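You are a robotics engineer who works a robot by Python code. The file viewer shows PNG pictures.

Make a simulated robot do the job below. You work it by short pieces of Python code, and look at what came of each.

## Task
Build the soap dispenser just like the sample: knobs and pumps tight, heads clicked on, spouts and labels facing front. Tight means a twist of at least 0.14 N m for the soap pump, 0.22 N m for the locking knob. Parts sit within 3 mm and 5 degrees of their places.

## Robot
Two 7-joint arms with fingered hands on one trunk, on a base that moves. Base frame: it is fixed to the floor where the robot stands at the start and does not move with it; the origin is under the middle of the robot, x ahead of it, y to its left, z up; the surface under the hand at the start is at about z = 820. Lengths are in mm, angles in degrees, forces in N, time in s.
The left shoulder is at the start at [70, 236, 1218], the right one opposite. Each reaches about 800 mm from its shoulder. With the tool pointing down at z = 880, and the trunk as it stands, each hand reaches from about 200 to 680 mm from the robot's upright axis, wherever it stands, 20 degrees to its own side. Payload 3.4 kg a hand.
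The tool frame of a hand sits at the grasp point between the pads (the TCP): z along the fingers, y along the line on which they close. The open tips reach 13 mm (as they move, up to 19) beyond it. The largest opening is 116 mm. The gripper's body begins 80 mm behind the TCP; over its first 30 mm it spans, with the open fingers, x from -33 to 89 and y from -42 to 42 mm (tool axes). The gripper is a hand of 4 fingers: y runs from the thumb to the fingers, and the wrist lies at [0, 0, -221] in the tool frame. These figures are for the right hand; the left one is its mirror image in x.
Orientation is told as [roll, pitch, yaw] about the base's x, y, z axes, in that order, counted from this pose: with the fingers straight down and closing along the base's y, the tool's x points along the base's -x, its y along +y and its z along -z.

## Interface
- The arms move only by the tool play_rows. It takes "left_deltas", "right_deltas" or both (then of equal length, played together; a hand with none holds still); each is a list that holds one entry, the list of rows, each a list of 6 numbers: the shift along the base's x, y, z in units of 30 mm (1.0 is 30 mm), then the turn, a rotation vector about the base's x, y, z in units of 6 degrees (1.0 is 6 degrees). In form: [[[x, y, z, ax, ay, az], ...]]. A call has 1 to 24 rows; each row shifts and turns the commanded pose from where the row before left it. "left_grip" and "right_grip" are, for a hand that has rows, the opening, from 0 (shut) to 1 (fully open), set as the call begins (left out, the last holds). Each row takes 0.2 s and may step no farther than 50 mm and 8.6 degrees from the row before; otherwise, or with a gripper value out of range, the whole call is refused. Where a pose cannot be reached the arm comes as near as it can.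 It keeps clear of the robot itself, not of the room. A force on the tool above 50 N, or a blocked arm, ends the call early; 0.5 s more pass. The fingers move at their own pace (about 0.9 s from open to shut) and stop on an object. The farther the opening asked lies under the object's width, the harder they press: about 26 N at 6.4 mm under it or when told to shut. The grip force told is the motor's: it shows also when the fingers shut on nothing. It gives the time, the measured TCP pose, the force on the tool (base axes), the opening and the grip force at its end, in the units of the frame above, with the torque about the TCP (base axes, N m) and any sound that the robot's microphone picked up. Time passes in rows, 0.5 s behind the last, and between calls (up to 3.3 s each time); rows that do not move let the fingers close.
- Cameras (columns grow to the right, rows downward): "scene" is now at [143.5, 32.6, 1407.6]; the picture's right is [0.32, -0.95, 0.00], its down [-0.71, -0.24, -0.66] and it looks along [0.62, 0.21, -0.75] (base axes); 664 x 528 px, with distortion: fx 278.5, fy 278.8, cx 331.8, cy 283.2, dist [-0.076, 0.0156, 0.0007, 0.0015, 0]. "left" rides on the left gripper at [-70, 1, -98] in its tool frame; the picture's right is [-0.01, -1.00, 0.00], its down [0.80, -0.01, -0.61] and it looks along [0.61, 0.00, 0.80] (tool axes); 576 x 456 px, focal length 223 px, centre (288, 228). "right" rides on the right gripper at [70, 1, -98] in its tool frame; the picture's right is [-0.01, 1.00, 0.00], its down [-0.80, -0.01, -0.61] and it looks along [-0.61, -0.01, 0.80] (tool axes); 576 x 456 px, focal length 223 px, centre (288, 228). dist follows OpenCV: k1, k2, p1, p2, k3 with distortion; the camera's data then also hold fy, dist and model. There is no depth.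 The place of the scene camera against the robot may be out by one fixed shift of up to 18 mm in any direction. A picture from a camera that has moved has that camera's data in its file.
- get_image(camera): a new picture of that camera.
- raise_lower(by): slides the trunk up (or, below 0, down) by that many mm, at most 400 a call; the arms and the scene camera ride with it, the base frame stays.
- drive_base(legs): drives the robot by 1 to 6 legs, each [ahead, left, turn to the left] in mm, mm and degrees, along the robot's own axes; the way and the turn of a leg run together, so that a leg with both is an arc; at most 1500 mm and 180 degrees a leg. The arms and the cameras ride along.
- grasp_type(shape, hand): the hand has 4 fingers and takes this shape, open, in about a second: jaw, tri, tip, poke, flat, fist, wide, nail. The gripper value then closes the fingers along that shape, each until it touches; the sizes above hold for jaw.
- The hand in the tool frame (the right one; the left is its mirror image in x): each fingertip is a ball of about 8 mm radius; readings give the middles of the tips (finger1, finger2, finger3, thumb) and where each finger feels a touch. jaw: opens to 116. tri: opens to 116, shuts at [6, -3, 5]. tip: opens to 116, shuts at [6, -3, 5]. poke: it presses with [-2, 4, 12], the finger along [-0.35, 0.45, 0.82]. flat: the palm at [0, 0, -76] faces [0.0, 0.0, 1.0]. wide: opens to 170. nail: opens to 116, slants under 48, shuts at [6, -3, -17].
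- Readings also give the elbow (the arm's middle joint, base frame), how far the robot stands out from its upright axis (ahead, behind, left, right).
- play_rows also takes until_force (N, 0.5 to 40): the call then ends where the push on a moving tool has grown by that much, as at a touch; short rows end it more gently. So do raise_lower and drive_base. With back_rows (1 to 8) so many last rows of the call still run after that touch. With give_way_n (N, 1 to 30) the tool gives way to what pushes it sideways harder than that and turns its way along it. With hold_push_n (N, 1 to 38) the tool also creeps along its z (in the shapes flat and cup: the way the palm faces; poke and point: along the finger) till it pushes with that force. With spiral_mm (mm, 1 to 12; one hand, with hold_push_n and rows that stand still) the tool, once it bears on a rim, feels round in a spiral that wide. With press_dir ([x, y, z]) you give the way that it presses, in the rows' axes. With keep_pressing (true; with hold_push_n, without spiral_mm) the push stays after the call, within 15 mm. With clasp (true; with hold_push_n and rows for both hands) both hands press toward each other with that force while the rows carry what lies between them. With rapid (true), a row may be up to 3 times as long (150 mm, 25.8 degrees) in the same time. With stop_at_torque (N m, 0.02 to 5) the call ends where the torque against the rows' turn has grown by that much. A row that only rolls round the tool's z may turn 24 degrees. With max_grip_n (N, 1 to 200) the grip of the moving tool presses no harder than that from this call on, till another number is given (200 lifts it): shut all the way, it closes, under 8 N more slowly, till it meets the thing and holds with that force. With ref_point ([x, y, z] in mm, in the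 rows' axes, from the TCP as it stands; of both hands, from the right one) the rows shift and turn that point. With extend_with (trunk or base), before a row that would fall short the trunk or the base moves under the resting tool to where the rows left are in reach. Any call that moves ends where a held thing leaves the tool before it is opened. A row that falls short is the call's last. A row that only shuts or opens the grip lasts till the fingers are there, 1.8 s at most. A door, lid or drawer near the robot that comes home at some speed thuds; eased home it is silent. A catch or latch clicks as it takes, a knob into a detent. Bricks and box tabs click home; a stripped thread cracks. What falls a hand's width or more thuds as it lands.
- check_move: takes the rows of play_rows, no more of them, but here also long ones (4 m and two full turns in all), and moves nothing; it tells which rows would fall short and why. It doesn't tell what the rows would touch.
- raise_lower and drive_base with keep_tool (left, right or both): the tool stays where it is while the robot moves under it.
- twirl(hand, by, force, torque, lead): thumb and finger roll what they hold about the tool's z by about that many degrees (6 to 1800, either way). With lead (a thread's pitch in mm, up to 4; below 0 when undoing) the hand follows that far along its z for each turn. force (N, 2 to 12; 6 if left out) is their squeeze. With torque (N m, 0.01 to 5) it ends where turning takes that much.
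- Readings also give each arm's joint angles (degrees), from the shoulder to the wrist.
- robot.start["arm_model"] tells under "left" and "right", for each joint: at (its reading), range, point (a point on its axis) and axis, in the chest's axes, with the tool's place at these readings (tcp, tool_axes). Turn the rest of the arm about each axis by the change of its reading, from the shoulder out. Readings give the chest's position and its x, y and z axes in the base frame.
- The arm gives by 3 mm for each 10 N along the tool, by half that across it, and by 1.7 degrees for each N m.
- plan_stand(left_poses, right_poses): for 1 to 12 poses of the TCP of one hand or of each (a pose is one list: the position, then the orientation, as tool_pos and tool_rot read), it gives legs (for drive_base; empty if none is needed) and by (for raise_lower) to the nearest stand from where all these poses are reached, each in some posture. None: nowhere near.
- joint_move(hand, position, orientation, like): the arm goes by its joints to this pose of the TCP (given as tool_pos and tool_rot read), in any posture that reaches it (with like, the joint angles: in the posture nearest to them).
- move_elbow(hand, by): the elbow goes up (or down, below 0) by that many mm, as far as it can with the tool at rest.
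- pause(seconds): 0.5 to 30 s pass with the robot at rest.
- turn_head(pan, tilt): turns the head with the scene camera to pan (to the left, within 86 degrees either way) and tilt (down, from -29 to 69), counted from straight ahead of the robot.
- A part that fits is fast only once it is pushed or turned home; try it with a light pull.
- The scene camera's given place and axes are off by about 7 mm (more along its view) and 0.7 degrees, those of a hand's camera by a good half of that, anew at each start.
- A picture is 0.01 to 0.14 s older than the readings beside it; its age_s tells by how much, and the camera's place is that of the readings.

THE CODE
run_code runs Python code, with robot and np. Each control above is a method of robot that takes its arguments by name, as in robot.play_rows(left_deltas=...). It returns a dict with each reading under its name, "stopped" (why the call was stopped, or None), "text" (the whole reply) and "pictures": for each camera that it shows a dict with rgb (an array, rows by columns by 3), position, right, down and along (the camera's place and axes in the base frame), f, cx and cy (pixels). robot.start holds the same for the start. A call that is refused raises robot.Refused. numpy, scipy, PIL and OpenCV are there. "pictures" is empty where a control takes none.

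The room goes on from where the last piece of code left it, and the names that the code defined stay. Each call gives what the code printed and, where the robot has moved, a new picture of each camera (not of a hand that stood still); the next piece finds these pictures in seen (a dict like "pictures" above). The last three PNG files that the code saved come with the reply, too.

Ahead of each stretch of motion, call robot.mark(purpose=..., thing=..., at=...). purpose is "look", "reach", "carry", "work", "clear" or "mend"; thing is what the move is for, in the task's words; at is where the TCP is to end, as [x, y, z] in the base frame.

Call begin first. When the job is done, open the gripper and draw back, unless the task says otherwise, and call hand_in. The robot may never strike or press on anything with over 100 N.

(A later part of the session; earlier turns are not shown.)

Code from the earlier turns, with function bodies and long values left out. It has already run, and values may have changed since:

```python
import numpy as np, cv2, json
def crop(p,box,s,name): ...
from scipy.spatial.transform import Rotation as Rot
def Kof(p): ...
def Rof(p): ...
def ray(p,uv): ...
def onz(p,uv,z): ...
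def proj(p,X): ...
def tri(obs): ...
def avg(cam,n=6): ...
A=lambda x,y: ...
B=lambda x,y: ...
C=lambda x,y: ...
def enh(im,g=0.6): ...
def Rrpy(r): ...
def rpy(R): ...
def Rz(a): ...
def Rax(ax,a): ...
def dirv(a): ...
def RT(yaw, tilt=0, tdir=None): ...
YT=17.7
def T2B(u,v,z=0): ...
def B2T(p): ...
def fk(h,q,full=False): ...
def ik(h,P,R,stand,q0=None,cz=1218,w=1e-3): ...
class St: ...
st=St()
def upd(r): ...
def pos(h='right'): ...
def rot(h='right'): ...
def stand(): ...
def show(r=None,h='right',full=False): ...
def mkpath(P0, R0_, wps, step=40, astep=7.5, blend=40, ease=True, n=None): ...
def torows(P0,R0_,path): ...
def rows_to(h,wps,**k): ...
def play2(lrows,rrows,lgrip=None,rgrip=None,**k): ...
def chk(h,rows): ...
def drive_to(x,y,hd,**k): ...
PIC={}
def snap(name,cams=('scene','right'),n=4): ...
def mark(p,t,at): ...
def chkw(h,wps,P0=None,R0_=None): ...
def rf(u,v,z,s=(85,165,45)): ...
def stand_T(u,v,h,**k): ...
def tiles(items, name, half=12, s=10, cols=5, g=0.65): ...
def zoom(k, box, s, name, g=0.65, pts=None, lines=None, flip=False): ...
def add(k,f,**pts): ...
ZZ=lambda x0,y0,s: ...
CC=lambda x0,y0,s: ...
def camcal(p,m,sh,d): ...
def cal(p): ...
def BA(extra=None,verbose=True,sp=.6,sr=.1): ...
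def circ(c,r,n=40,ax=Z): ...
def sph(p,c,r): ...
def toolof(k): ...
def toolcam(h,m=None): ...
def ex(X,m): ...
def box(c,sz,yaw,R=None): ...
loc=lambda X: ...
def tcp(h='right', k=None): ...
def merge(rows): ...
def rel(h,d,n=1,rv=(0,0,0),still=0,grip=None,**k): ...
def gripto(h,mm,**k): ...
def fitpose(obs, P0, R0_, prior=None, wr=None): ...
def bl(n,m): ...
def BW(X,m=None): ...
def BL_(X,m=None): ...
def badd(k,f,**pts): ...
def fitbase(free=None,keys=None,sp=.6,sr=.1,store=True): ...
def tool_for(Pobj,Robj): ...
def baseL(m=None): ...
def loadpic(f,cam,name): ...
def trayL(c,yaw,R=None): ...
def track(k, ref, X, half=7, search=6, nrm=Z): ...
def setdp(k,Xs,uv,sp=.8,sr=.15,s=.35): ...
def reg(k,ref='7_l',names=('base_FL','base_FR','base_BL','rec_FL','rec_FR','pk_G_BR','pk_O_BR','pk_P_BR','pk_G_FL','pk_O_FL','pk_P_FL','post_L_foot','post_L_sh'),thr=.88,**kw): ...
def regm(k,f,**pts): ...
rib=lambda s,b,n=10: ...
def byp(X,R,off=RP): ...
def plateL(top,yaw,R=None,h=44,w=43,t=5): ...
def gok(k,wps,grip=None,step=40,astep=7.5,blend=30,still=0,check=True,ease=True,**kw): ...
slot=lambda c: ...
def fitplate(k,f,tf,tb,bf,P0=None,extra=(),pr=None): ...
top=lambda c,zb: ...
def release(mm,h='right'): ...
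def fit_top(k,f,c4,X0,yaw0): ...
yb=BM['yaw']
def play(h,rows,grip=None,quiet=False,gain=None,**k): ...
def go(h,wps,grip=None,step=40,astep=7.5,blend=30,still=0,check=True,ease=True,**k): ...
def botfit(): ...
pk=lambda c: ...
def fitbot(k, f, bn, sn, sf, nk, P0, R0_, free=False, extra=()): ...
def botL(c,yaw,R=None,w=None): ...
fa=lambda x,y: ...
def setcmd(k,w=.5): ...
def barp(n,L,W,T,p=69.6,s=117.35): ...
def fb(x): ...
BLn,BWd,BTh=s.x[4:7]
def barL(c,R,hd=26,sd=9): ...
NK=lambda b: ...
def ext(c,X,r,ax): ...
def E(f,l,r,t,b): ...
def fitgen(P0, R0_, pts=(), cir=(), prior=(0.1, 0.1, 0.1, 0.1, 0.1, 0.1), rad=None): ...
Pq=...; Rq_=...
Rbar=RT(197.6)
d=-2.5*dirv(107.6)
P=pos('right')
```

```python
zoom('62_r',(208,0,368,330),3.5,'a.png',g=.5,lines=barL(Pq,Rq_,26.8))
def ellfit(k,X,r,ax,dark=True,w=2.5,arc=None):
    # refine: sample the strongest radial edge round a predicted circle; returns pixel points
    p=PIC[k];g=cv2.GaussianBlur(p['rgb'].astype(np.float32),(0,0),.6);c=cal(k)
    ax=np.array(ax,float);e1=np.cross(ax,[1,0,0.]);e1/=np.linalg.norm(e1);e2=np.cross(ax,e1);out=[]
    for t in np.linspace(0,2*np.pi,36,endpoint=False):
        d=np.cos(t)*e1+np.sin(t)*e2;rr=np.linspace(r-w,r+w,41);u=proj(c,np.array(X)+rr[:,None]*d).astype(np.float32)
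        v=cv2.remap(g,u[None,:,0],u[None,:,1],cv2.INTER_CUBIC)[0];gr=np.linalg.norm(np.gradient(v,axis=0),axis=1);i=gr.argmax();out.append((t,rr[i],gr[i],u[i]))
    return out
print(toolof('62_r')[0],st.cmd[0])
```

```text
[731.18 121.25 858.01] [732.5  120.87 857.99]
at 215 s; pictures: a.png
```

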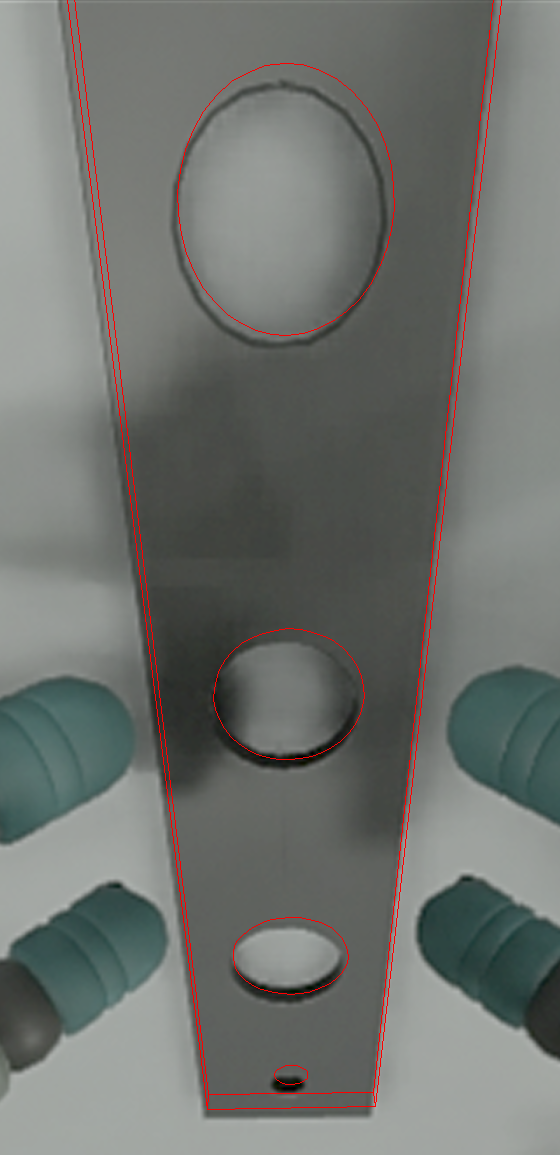

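```python
f=ZZ(208,0,3.5);HR=13.38
def fitbar(k,f,far,mid,near,small,cl,cr,P0,R0_,free=False):
    return fitgen(P0,R0_,pts=[(k,X,f(*u)) for X,u in(((-118,0,0),small),((-BLn/2,BWd/2,0),cl),((-BLn/2,-BWd/2,0),cr)) if u],
      cir=[(k,(x,0,0),HR,E(f,*e)) for x,e in((69.6,far),(0,mid),(-69.6,near)) if e],prior=(.05,.05,.05)+((.05,.05,0) if free else(3,3,0)))
Pq,Rq_=fitbar('62_r',f,(171,389,81,348),(211,359,639,768),(230,346,924,1002),(288,1083),(203,1116),(373,1115),Pq,Rq_)
Pt,Rt_=toolof('62_r');print('bar in tool',Rt_.T@(Pq-Pt),Rot.from_matrix(Rq_).as_euler('xyz',degrees=True),rpy(Rt_), Pq-Pt)
d=(Pq-Pt);d[2]=0
P,R=st.cmd
go('right',[(P+d+[0,0,-22],Rbar),(P+d+[0,0,-40],Rbar)],step=4,blend=1,ease=False,until_force=3)
print(st.last.get('right_touch'),st.last['right_fingertips'])
snap('63',('right','left'))
zoom('63_r',(188,150,398,320),5,'a.png',g=.5)
zoom('63_l',(440,70,510,130),14,'b.png',g=.5)
```

```text
res [ 0.1  0.1  0.4 -0.1 -0.1 -0.5  0.4 -0.2 -0.3  0.1 -0.3  0.2  0.1  0.2 -0.1 -0.4  0.4 -0.1] rad 0.0
bar in tool [-0.03 -0.39 24.26] [-0.01  0.11 17.56] [   0.32   -0.09 -162.42] [ -0.14   0.22 -24.27]
R t 217.4 stop: stopped in row 11 (right hand): the force on the tool changed by as much as was asked; the commanded pose now lies on the row's line, as far along as the tool got pos=[733.0, 121.1, 825.1] rot=[0.1, 0.0, -162.5] force=[-0.9, -0.4, 2.1] torque=[0.05, 0.01, 0.01] gap=47.4 force=0.0 joint angles=[52.5, 86.5, -82.7, 74.5, -83.8, 60.4, -63.5]
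    | right_touch: [-, -, [-18.8, -24.4, -7.2], [19.1, -24.8, -7.4]]
    | right joints allow a turn about the tool's z of: [230.0, -100.0]
    | stopped in row 11 (right hand): the force on the tool changed by as much as was asked; the commanded pose now lies on the row's line, as far along as the tool got
[None, None, [-18.8, -24.4, -7.2], [19.1, -24.8, -7.4]] [[19.3, 28.0, -14.5], [-19.0, 27.6, -14.5], [-18.8, -28.2, -14.8], [18.6, -27.8, -14.0]]
at 217 s; pictures: scene, right, a.png, b.png
```

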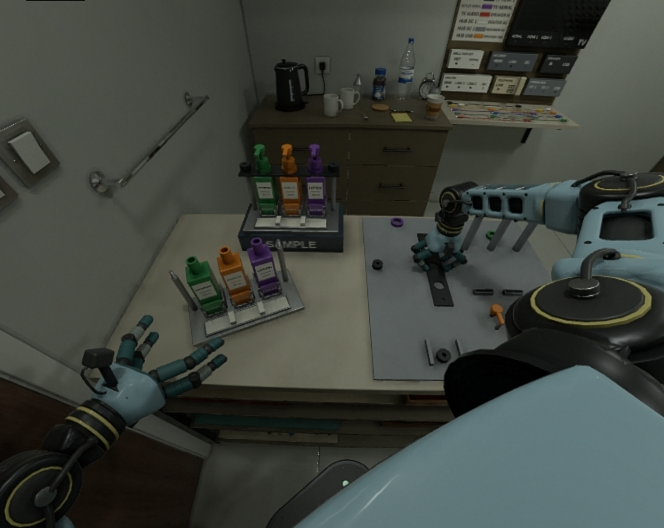

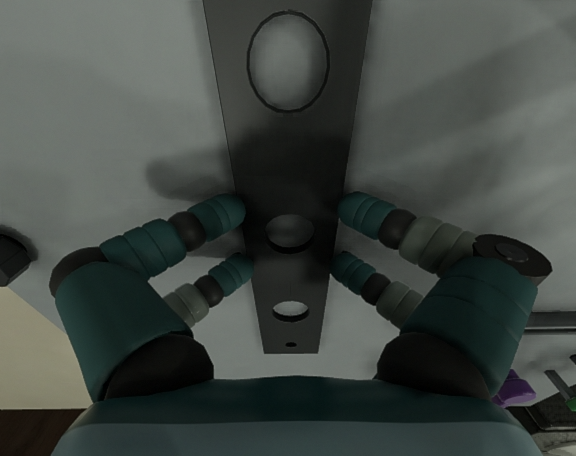

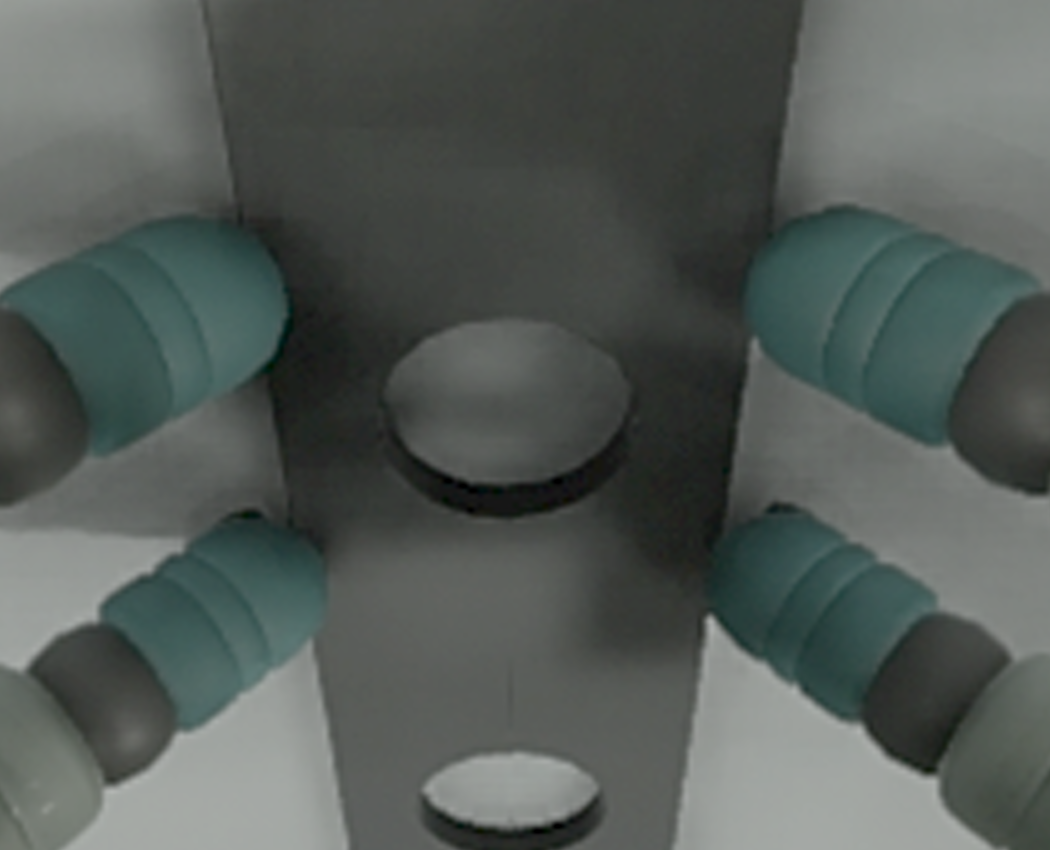

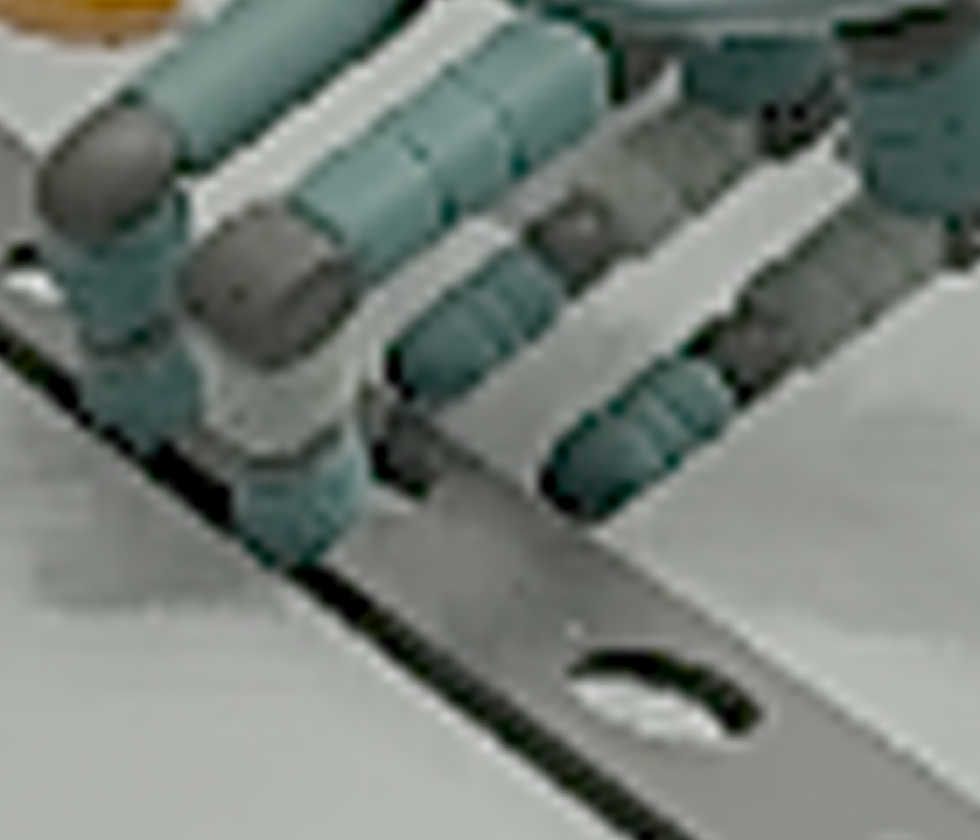

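```python
d=0.7*dirv(107.6)
r=rel('right',d,1,still=2,hold_push_n=6)
print(st.last.get('right_touch'),st.last['right_fingertips'])
r=rel('right',[0,0,0],1,grip=0,max_grip_n=8,hold_push_n=6)
print(st.last.get('right_touch'),st.last['right_fingertips'])
snap('64',('right','left'))
zoom('64_r',(188,150,398,320),5,'a.png',g=.5)
zoom('64_l',(440,70,510,130),14,'b.png',g=.5)
```

```text
R t 218.2 stop: None pos=[731.2, 121.2, 826.6] rot=[0.2, 0.0, -162.5] force=[-0.4, 0.9, 4.0] torque=[0.05, 0.03, -0.01] gap=47.7 force=0.0 joint angles=[52.4, 86.5, -82.7, 74.6, -83.8, 60.3, -63.5]
    | left_mean force: [0.21, -0.12, 0.22]
    | right_mean force: [0.25, 0.76, 3.63]
    | right_touch: [[19.2, 24.3, -6.9], [-18.8, 23.6, -7.9], [-19.2, -23.8, -7.1], [19.0, -24.8, -8.1]]
    | right joints allow a turn about the tool's z of: [230.0, -100.0]
[[19.2, 24.3, -6.9], [-18.8, 23.6, -7.9], [-19.2, -23.8, -7.1], [19.0, -24.8, -8.1]] [[19.3, 28.0, -14.5], [-19.0, 27.6, -14.5], [-19.2, -29.0, -13.9], [18.8, -29.1, -12.9]]
R t 219.2 stop: None pos=[731.2, 121.3, 826.8] rot=[0.2, 0.0, -162.5] force=[0.1, -0.2, 6.5] torque=[0.03, 0.01, 0.0] gap=41.0 force=8.1 joint angles=[52.4, 86.3, -82.7, 74.4, -83.8, 60.4, -63.5]
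    | right_touch: [[19.7, 23.5, -6.3], [-19.4, 24.5, -6.7], [-19.2, -24.3, -7.4], [16.7, -23.9, -7.1]]
    | right joints allow a turn about the tool's z of: [230.0, -100.0]
[[19.7, 23.5, -6.3], [-19.4, 24.5, -6.7], [-19.2, -24.3, -7.4], [16.7, -23.9, -7.1]] [[19.7, 24.8, -14.7], [-18.6, 25.0, -14.4], [-19.0, -24.7, -14.9], [19.0, -24.8, -15.4]]
at 219 s; pictures: scene, right, a.png, b.png
```

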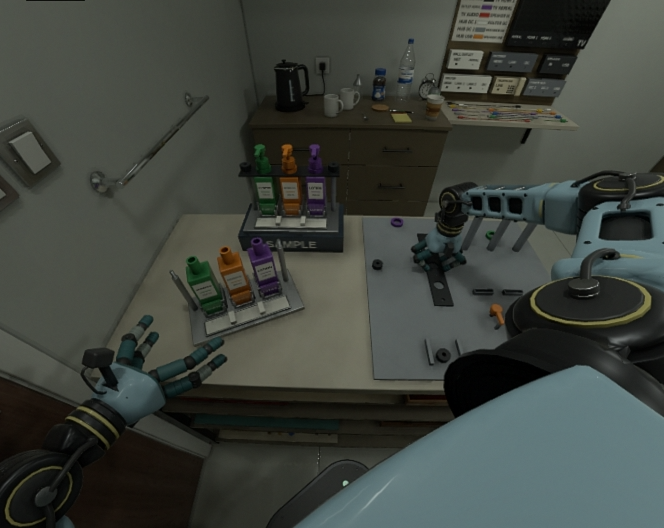

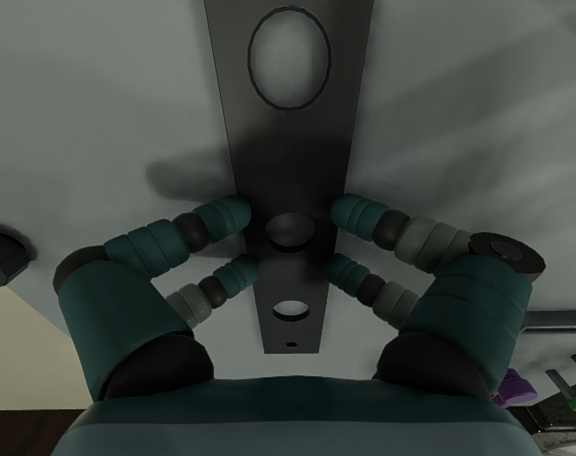

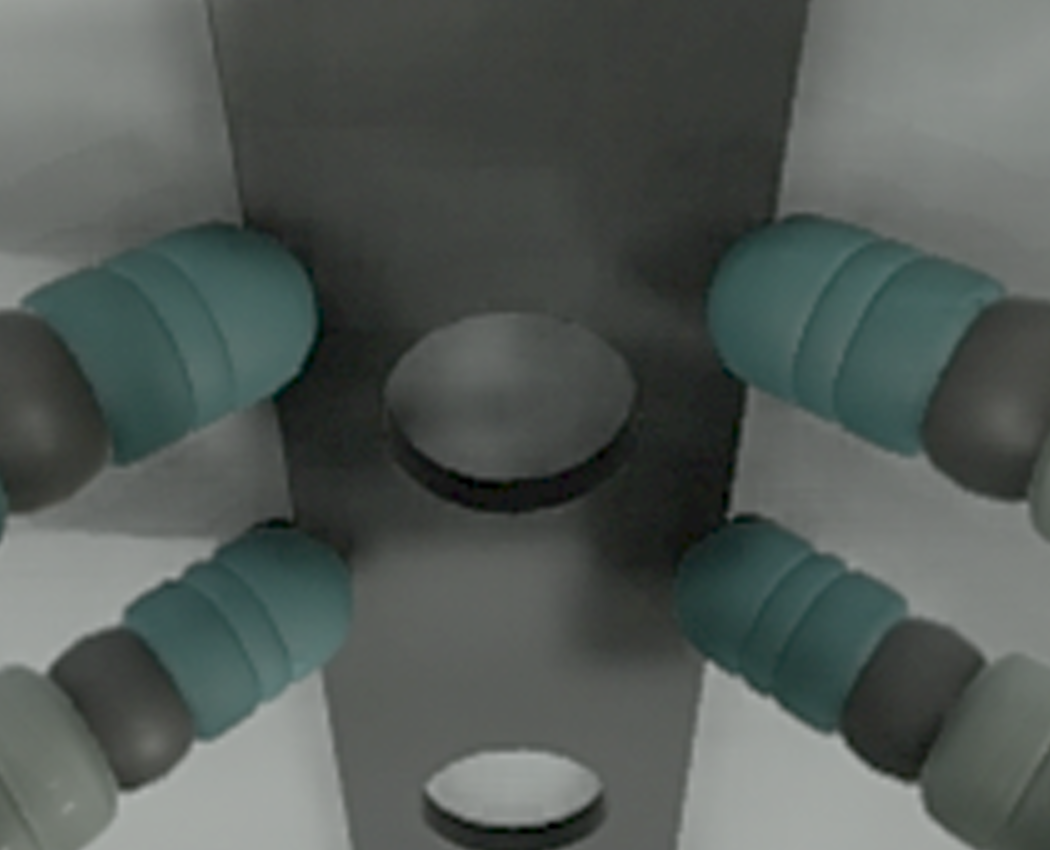

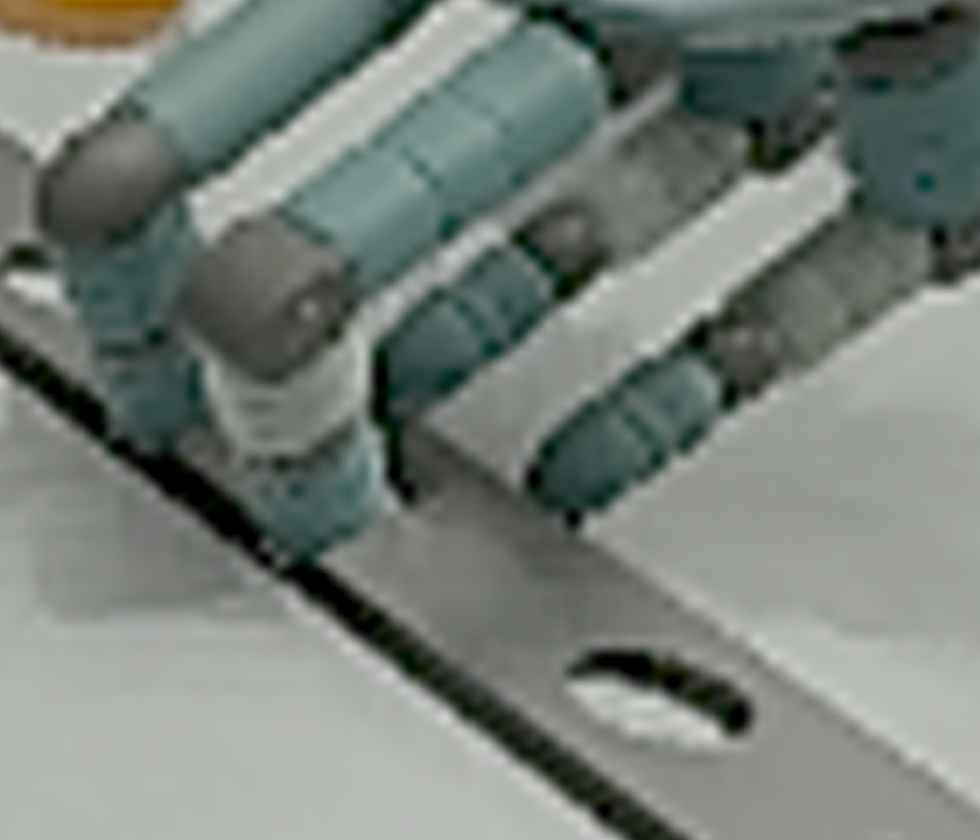

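```python
mark('carry','black bar',BW([0,0,116]))
r=rel('right',[0,0,12],3,still=2)
print(st.last.get('right_touch'),st.last['right_fingertips'])
snap('65',('right','left'))
zoom('65_r',(188,150,398,320),5,'a.png',g=.5)
zoom('65_l',(410,65,530,150),9,'b.png',g=.5)
```

```text
R t 220.3 stop: None pos=[731.7, 119.8, 835.9] rot=[0.3, 0.0, -162.5] force=[-0.8, 0.4, -0.3] torque=[-0.02, 0.01, 0.0] gap=40.7 force=7.5 joint angles=[53.0, 87.7, -81.9, 76.1, -84.3, 61.7, -62.9]
    | left_mean force: [-0.46, -0.23, -0.02]
    | right_mean force: [0.12, -0.04, -0.7]
    | right_touch: [[20.1, 23.5, -7.2], [-19.2, 24.0, -6.8], [-19.1, -24.2, -6.9], [17.0, -24.0, -7.1]]
    | right joints allow a turn about the tool's z of: [230.0, -100.0]
    lag [ 0.42 -1.   -2.59]
[[20.1, 23.5, -7.2], [-19.2, 24.0, -6.8], [-19.1, -24.2, -6.9], [17.0, -24.0, -7.1]] [[19.3, 24.4, -15.9], [-18.4, 24.5, -16.0], [-19.1, -25.5, -15.6], [19.0, -24.8, -15.4]]
at 220 s; pictures: scene, right, a.png, b.png
```

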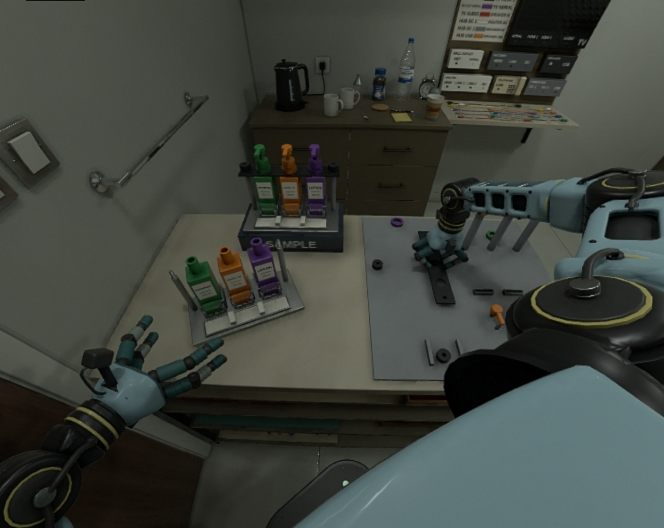

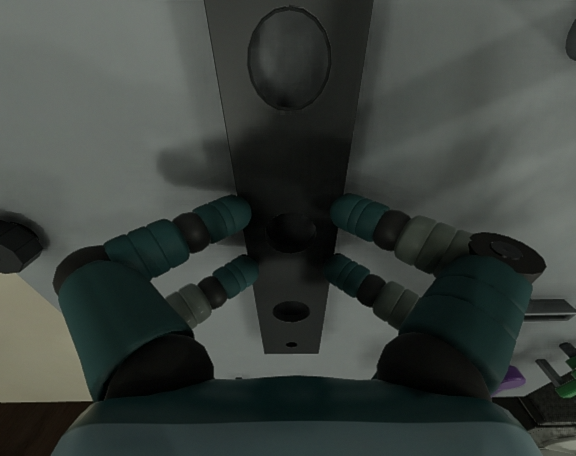

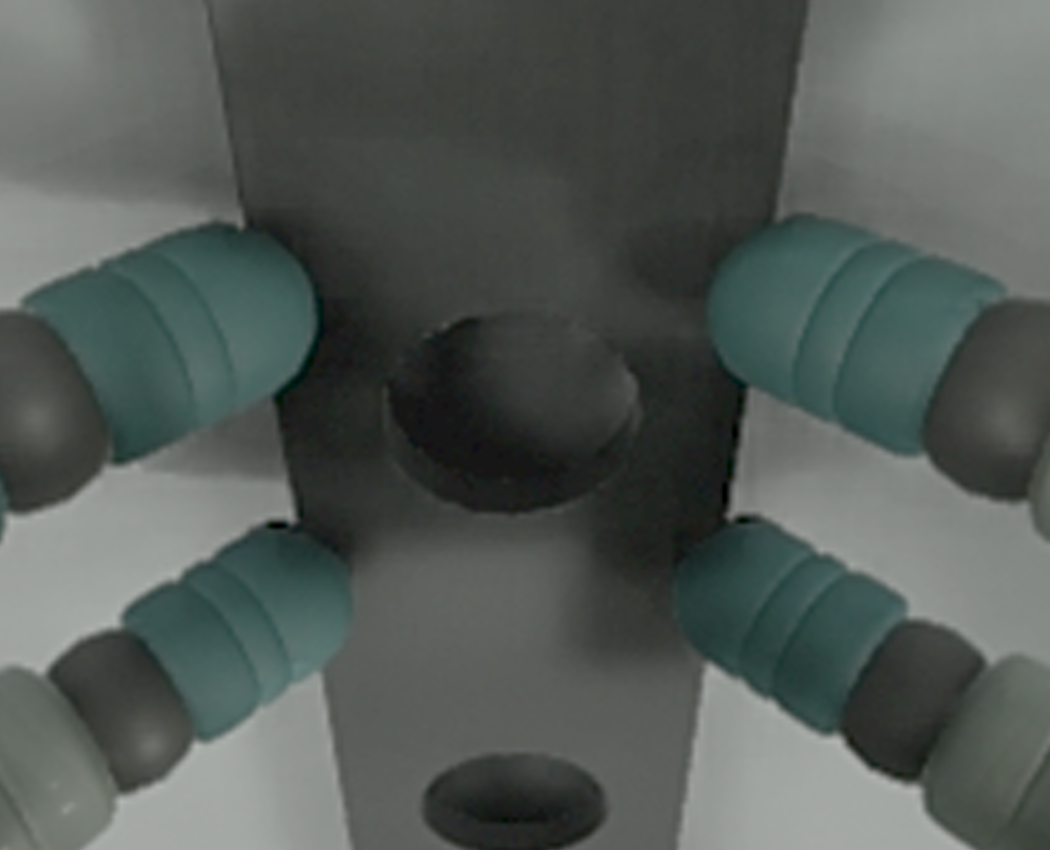

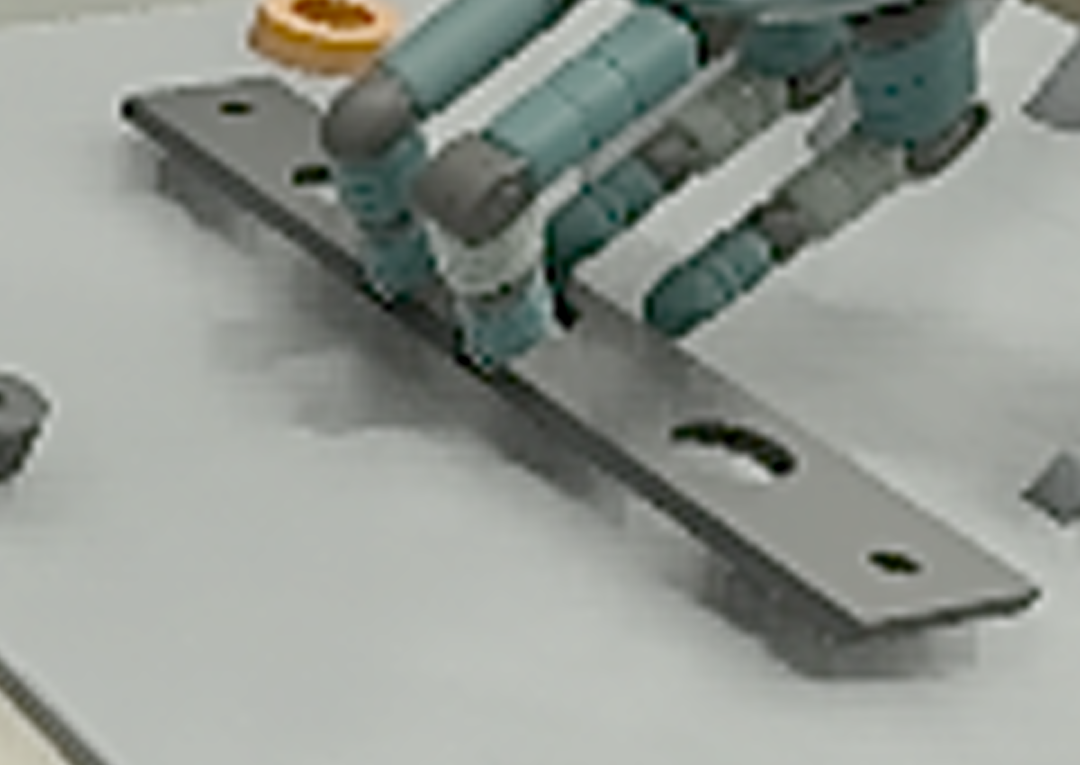

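```python
f=ZZ(188,150,5)
Pt,Rt_=toolof('65_r')
G_t=np.array([0,-0.2,-7.3]);G_R=RT(180).T@Rz(0)   # bar frame: +x to the camera side
Rbb=Rz(yb-90)
Ph,Rh=tool_for(BW([0,-0.3,154+4.5+9]),Rbb);print(Ph,rpy(Rh))
P=pos('right')
go('right',[([P[0],P[1],868],Rbar),(T2B(630,-30,915),RT(175)),(T2B(600,120,1005),Rh),(Ph+[0,0,12],Rh),(Ph,Rh)],step=28,astep=5,blend=35,still=2)
print(st.last.get('right_touch'))
snap('66',('scene','right','left'))
zoom('66_r',(208,0,368,370),3.2,'a.png',g=.5)
zoom('66_l',(120,30,340,160),5,'b.png',g=.6)
```

```text
[468.24 572.54 992.99] [  0.     0.   132.67]
R t 222.2 stop: stopped in row 8 (right hand): the held thing left the tool; the commanded pose is now the measured one pos=[636.7, 157.9, 904.5] rot=[-0.1, 0.4, 178.8] force=[0.0, 0.2, -0.1] torque=[0.0, 0.01, 0.03] gap=13.9 force=0.0 joint angles=[53.9, 101.0, -75.1, 108.7, -90.8, 68.0, -22.5]
    | right joints allow a turn about the tool's z of: [190.0, -150.0]
    | stopped in row 8 (right hand): the held thing left the tool; the commanded pose is now the measured one
None
at 222 s; pictures: scene, right, a.png, b.png
```

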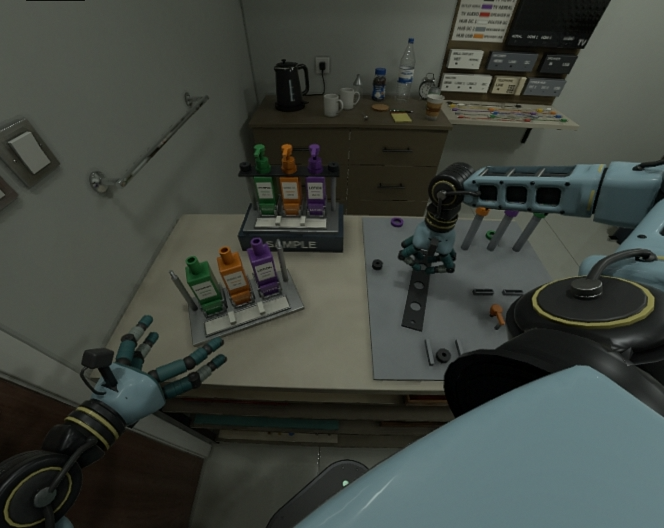

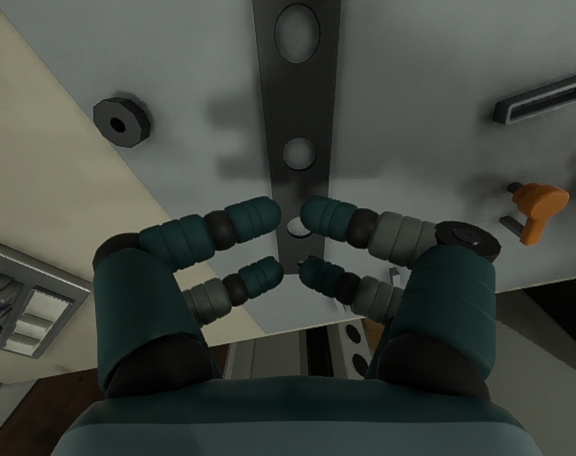

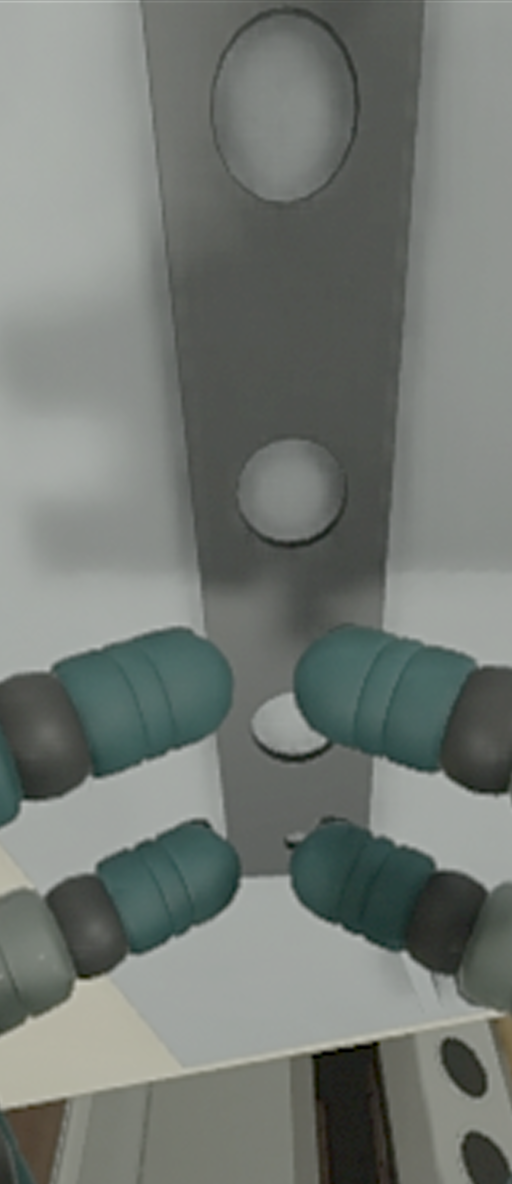

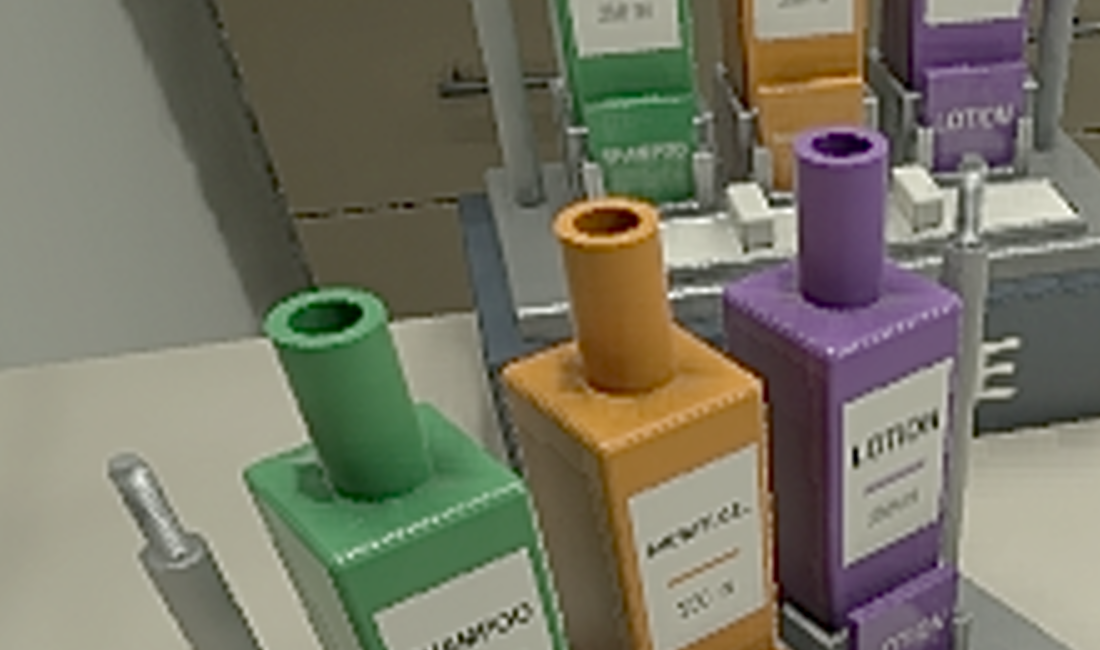

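```python
print([l for l in st.last['text'].split('\n') if 'sound' in l.lower() or 'heard' in l.lower()], list(st.last.keys()))
f=ZZ(208,0,3.2)
Pq,Rq_=fitbar('66_r',f,(211,360,6,204),(236,348,436,548),(249,None,None,761),None,None,None,T2B(645,-45,833),Rz(YT-19))
yq=np.degrees(np.arctan2(Rq_[1,0],Rq_[0,0]));print(B2T(Pq),yq,yq-YT)
L=[[T2B(u,80,z) for u in (415,600,800,950)] for z in (829,821)]
zoom('66_l',(380,80,576,260),5.5,'a.png',g=.6,lines=L+barL(Pq,Rq_,26.8))
zoom('66_r',(0,0,400,350),2.6,'b.png',g=.6,lines=L+barL(Pq,Rq_,26.8))
zoom('66_l',(470,190,540,250),14,'c.png',g=.6)
```

```text
[] ['stopped', 'text', 'time', 'left_tool_pos', 'left_tool_rot', 'left_contact_force', 'left_wrist_torque', 'left_finger_gap', 'left_grasp_force', 'left_shape', 'left_fingertips', 'left_joint angles', 'left_elbow', 'right_tool_pos', 'right_tool_rot', 'right_contact_force', 'right_wrist_torque', 'right_finger_gap', 'right_grasp_force', 'right_shape', 'right_fingertips', 'right_joint angles', 'right_elbow', "right joints allow a turn about the tool's z of", 'trunk travel left (down, up)', 'robot x, y, heading', 'stands out', 'chest position', 'chest axes', 'head pan, tilt', 'stopped in row 8 (right hand)', 'pictures']
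res [ 0.1  0.   0.2 -0.3 -0.2 -0.2  0.1 -0.   0.3  0.   0.   0.1] rad 0.0
[662.61 -53.22 833.06] 0.897295729752128 -16.802704270247872
at 222 s; pictures: a.png, b.png, c.png
```

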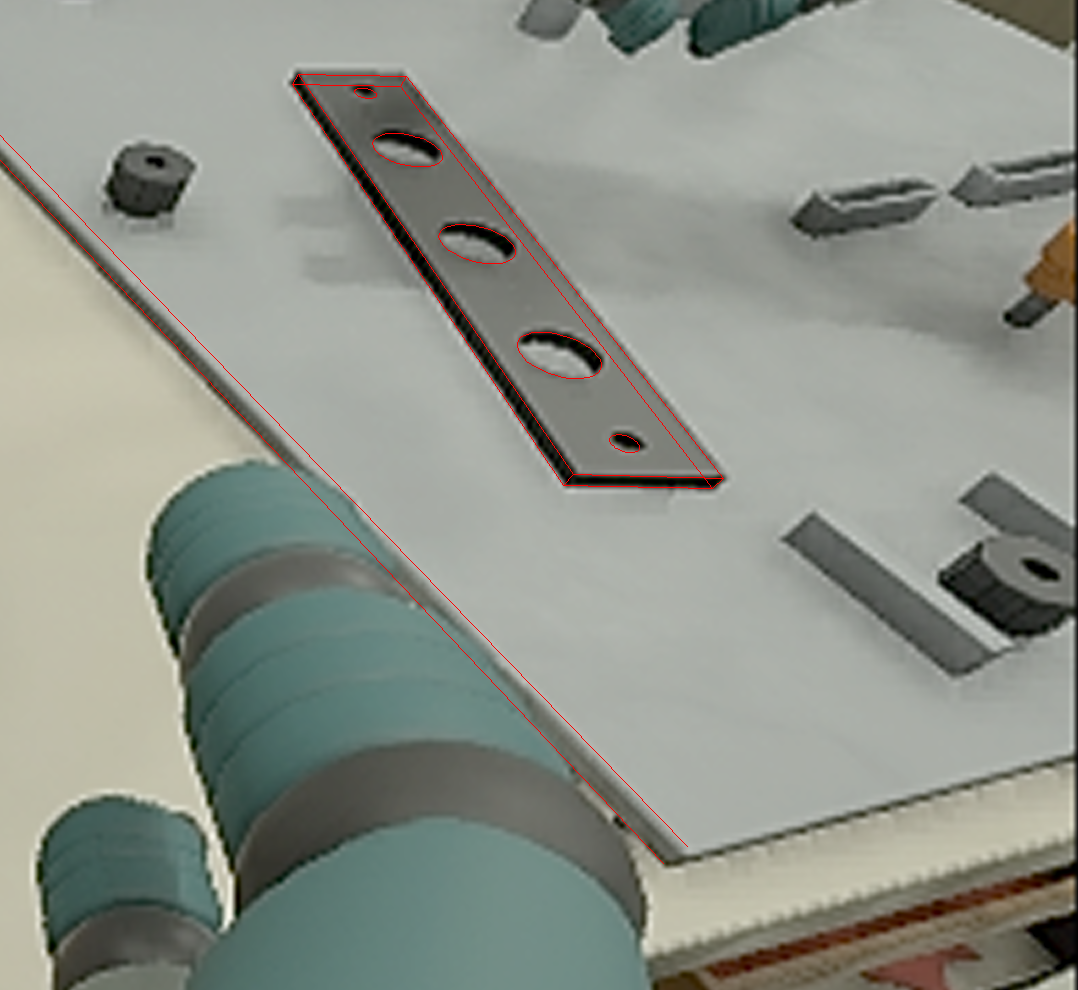

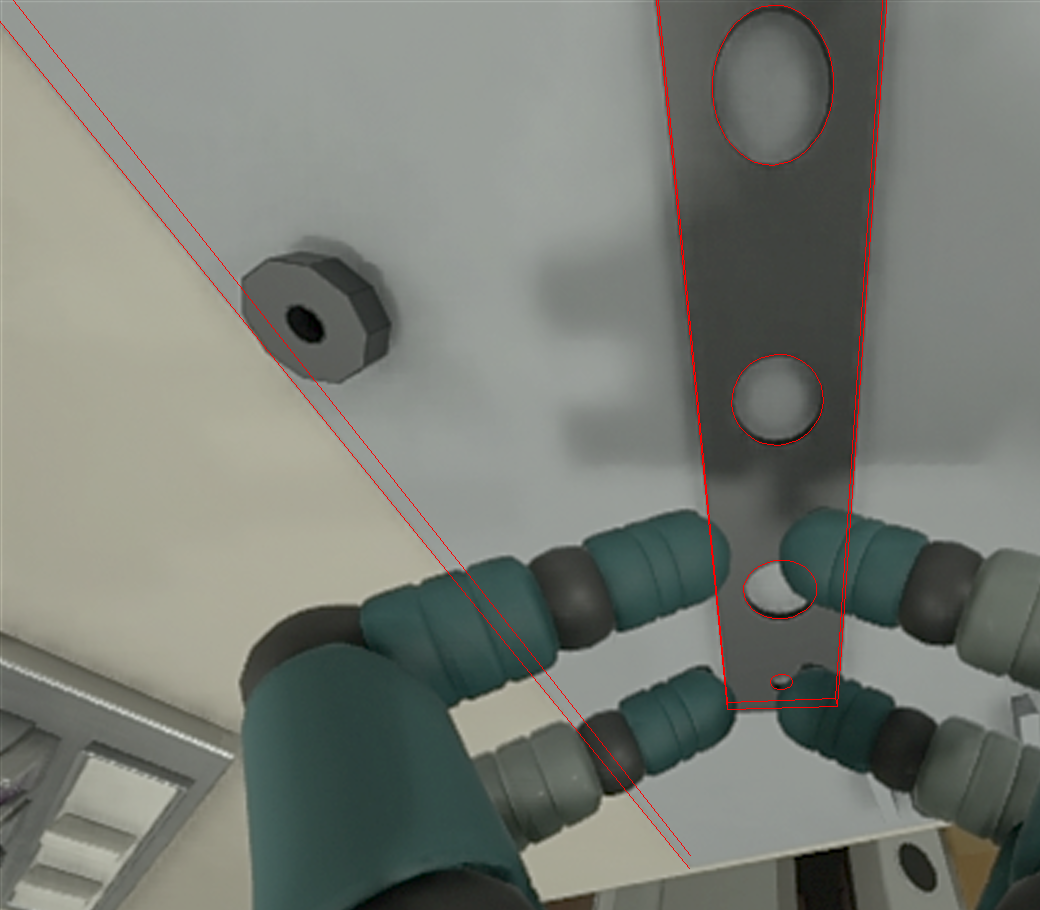

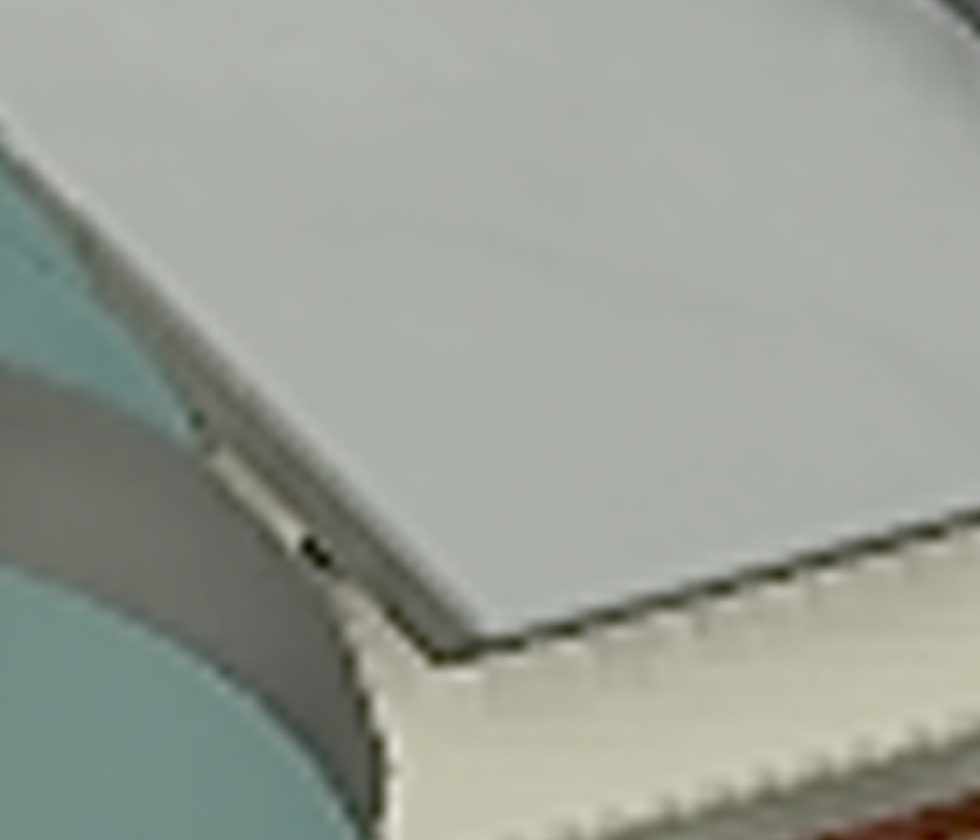

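```python
S=46.
TC0=Pq-S*dirv(yq);mark('mend','black bar',[TC0[0],TC0[1],842])
upd(robot.grasp_type(shape='jaw',hand='right'));st.cmd=tcp()
Rbar=RT(yq+180)
go('right',[([TC0[0],TC0[1],862],Rbar),([TC0[0],TC0[1],850],Rbar)],grip=60/116,step=15,blend=6)
snap('67',('right',))
zoom('67_r',(208,0,368,330),3.5,'a.png',g=.5,lines=barL(Pq,Rq_,26.8))
print(toolof('67_r')[0],st.cmd[0],TC0)
```

```text
R t 225.1 stop: None pos=[600.5, 150.6, 850.1] rot=[0.2, 0.2, -179.0] force=[-0.5, -0.2, 1.0] torque=[-0.03, -0.01, -0.03] gap=59.2 force=0.0 joint angles=[48.3, 99.9, -80.9, 112.8, -97.1, 57.8, -17.8]
    | right joints allow a turn about the tool's z of: [190.0, -150.0]
    lag [-1.4   0.94 -0.36]
[599.58 151.36 849.18] [601.22 150.18 849.95] [601.43 150.04 833.06]
at 225 s; pictures: scene, right, a.png
```

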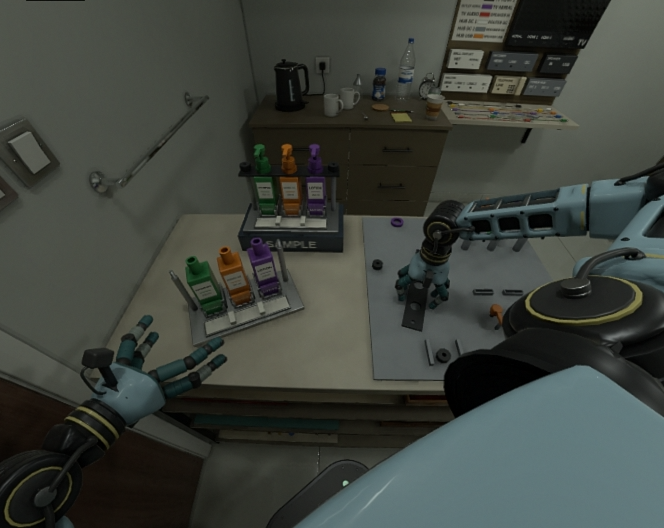

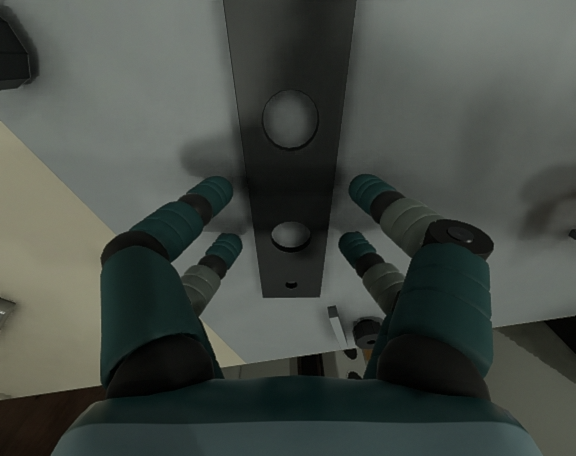

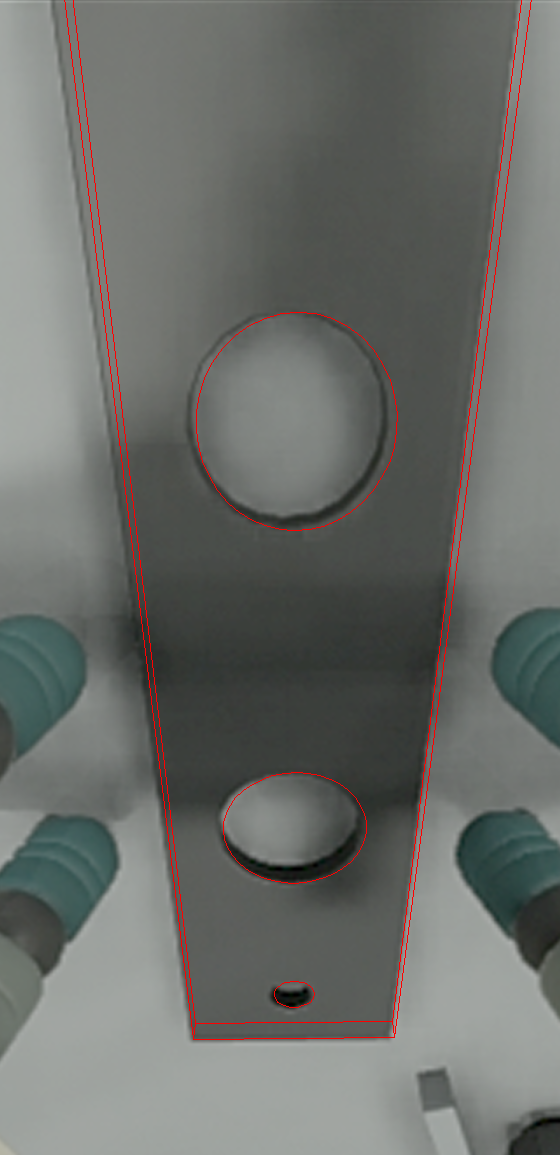

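```python
P=st.cmd[0]
go('right',[([P[0],P[1]+.5,838],Rbar)],step=3,ease=False,until_force=2)
gripto('right',30,max_grip_n=3.5)
print(st.last.get('right_touch'),st.last['right_fingertips'])
snap('68',('right',))
P=pos('right');zz=P[2]
TC1=T2B(628,80-13+S,zz);R1=RT(YT-90+180)
if all(x is not None for x in st.last['right_touch']):
    go('right',[((P+TC1)/2,RT((yq+180+YT+90)/2)),(TC1,R1)],step=14,astep=5.5,blend=30,still=1)
    print(st.last.get('right_touch'),st.last['right_fingertips'])
snap('69',('scene','right','left'))
zoom('69_l',(330,90,520,210),6,'b.png',g=.6)
```

```text
R t 226.6 stop: stopped in row 4 (right hand): the force on the tool changed by as much as was asked; the commanded pose now lies on the row's line, as far along as the tool got pos=[600.6, 150.3, 840.8] rot=[0.2, 0.2, -179.0] force=[0.1, -0.4, -0.5] torque=[0.03, 0.03, -0.01] gap=59.6 force=0.0 joint angles=[47.6, 98.8, -81.3, 111.6, -97.6, 56.8, -17.7]
    | right joints allow a turn about the tool's z of: [190.0, -150.0]
    | stopped in row 4 (right hand): the force on the tool changed by as much as was asked; the commanded pose now lies on the row's line, as far along as the tool got
R t 227.5 stop: None pos=[600.4, 150.2, 841.2] rot=[0.2, 0.2, -179.0] force=[0.2, 1.0, 1.8] torque=[0.0, -0.03, 0.01] gap=43.3 force=3.4 joint angles=[47.6, 98.8, -81.3, 111.7, -97.7, 56.9, -17.7]
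    | left_mean force: [-0.04, -0.06, -0.08]
    | right_mean force: [0.06, 0.22, 1.4]
    | right_touch: [[19.3, 24.2, 7.9], [-19.5, 24.0, 8.5], [-18.9, -23.8, 8.1], [18.9, -24.2, 8.7]]
    | right joints allow a turn about the tool's z of: [190.0, -150.0]
    lag [-0.16 -0.09  0.38]
[[19.3, 24.2, 7.9], [-19.5, 24.0, 8.5], [-18.9, -23.8, 8.1], [18.9, -24.2, 8.7]] [[18.9, 29.7, 5.0], [-19.4, 30.0, 5.1], [-18.7, -30.5, 3.6], [19.3, -29.6, 4.9]]
R t 231.3 stop: None pos=[563.4, 299.4, 844.6] rot=[-0.1, -0.1, 107.7] force=[-0.1, -0.1, 5.1] torque=[-0.09, -0.05, 0.01] gap=32.5 force=4.0 joint angles=[51.5, 72.8, -73.0, 103.9, -105.9, 73.4, 71.8]
    | right_touch: [[18.5, 23.0, 11.6], -, -, [18.1, -22.3, 11.4]]
    | right joints allow a turn about the tool's z of: [100.0, -240.0]
    lag [-1.26  1.52  3.51]
[[18.5, 23.0, 11.6], None, None, [18.1, -22.3, 11.4]] [[18.8, 22.6, 3.6], [-18.8, 21.1, 4.4], [-18.8, -21.4, 5.0], [18.8, -22.9, 3.7]]
at 231 s; pictures: scene, right, b.png
```

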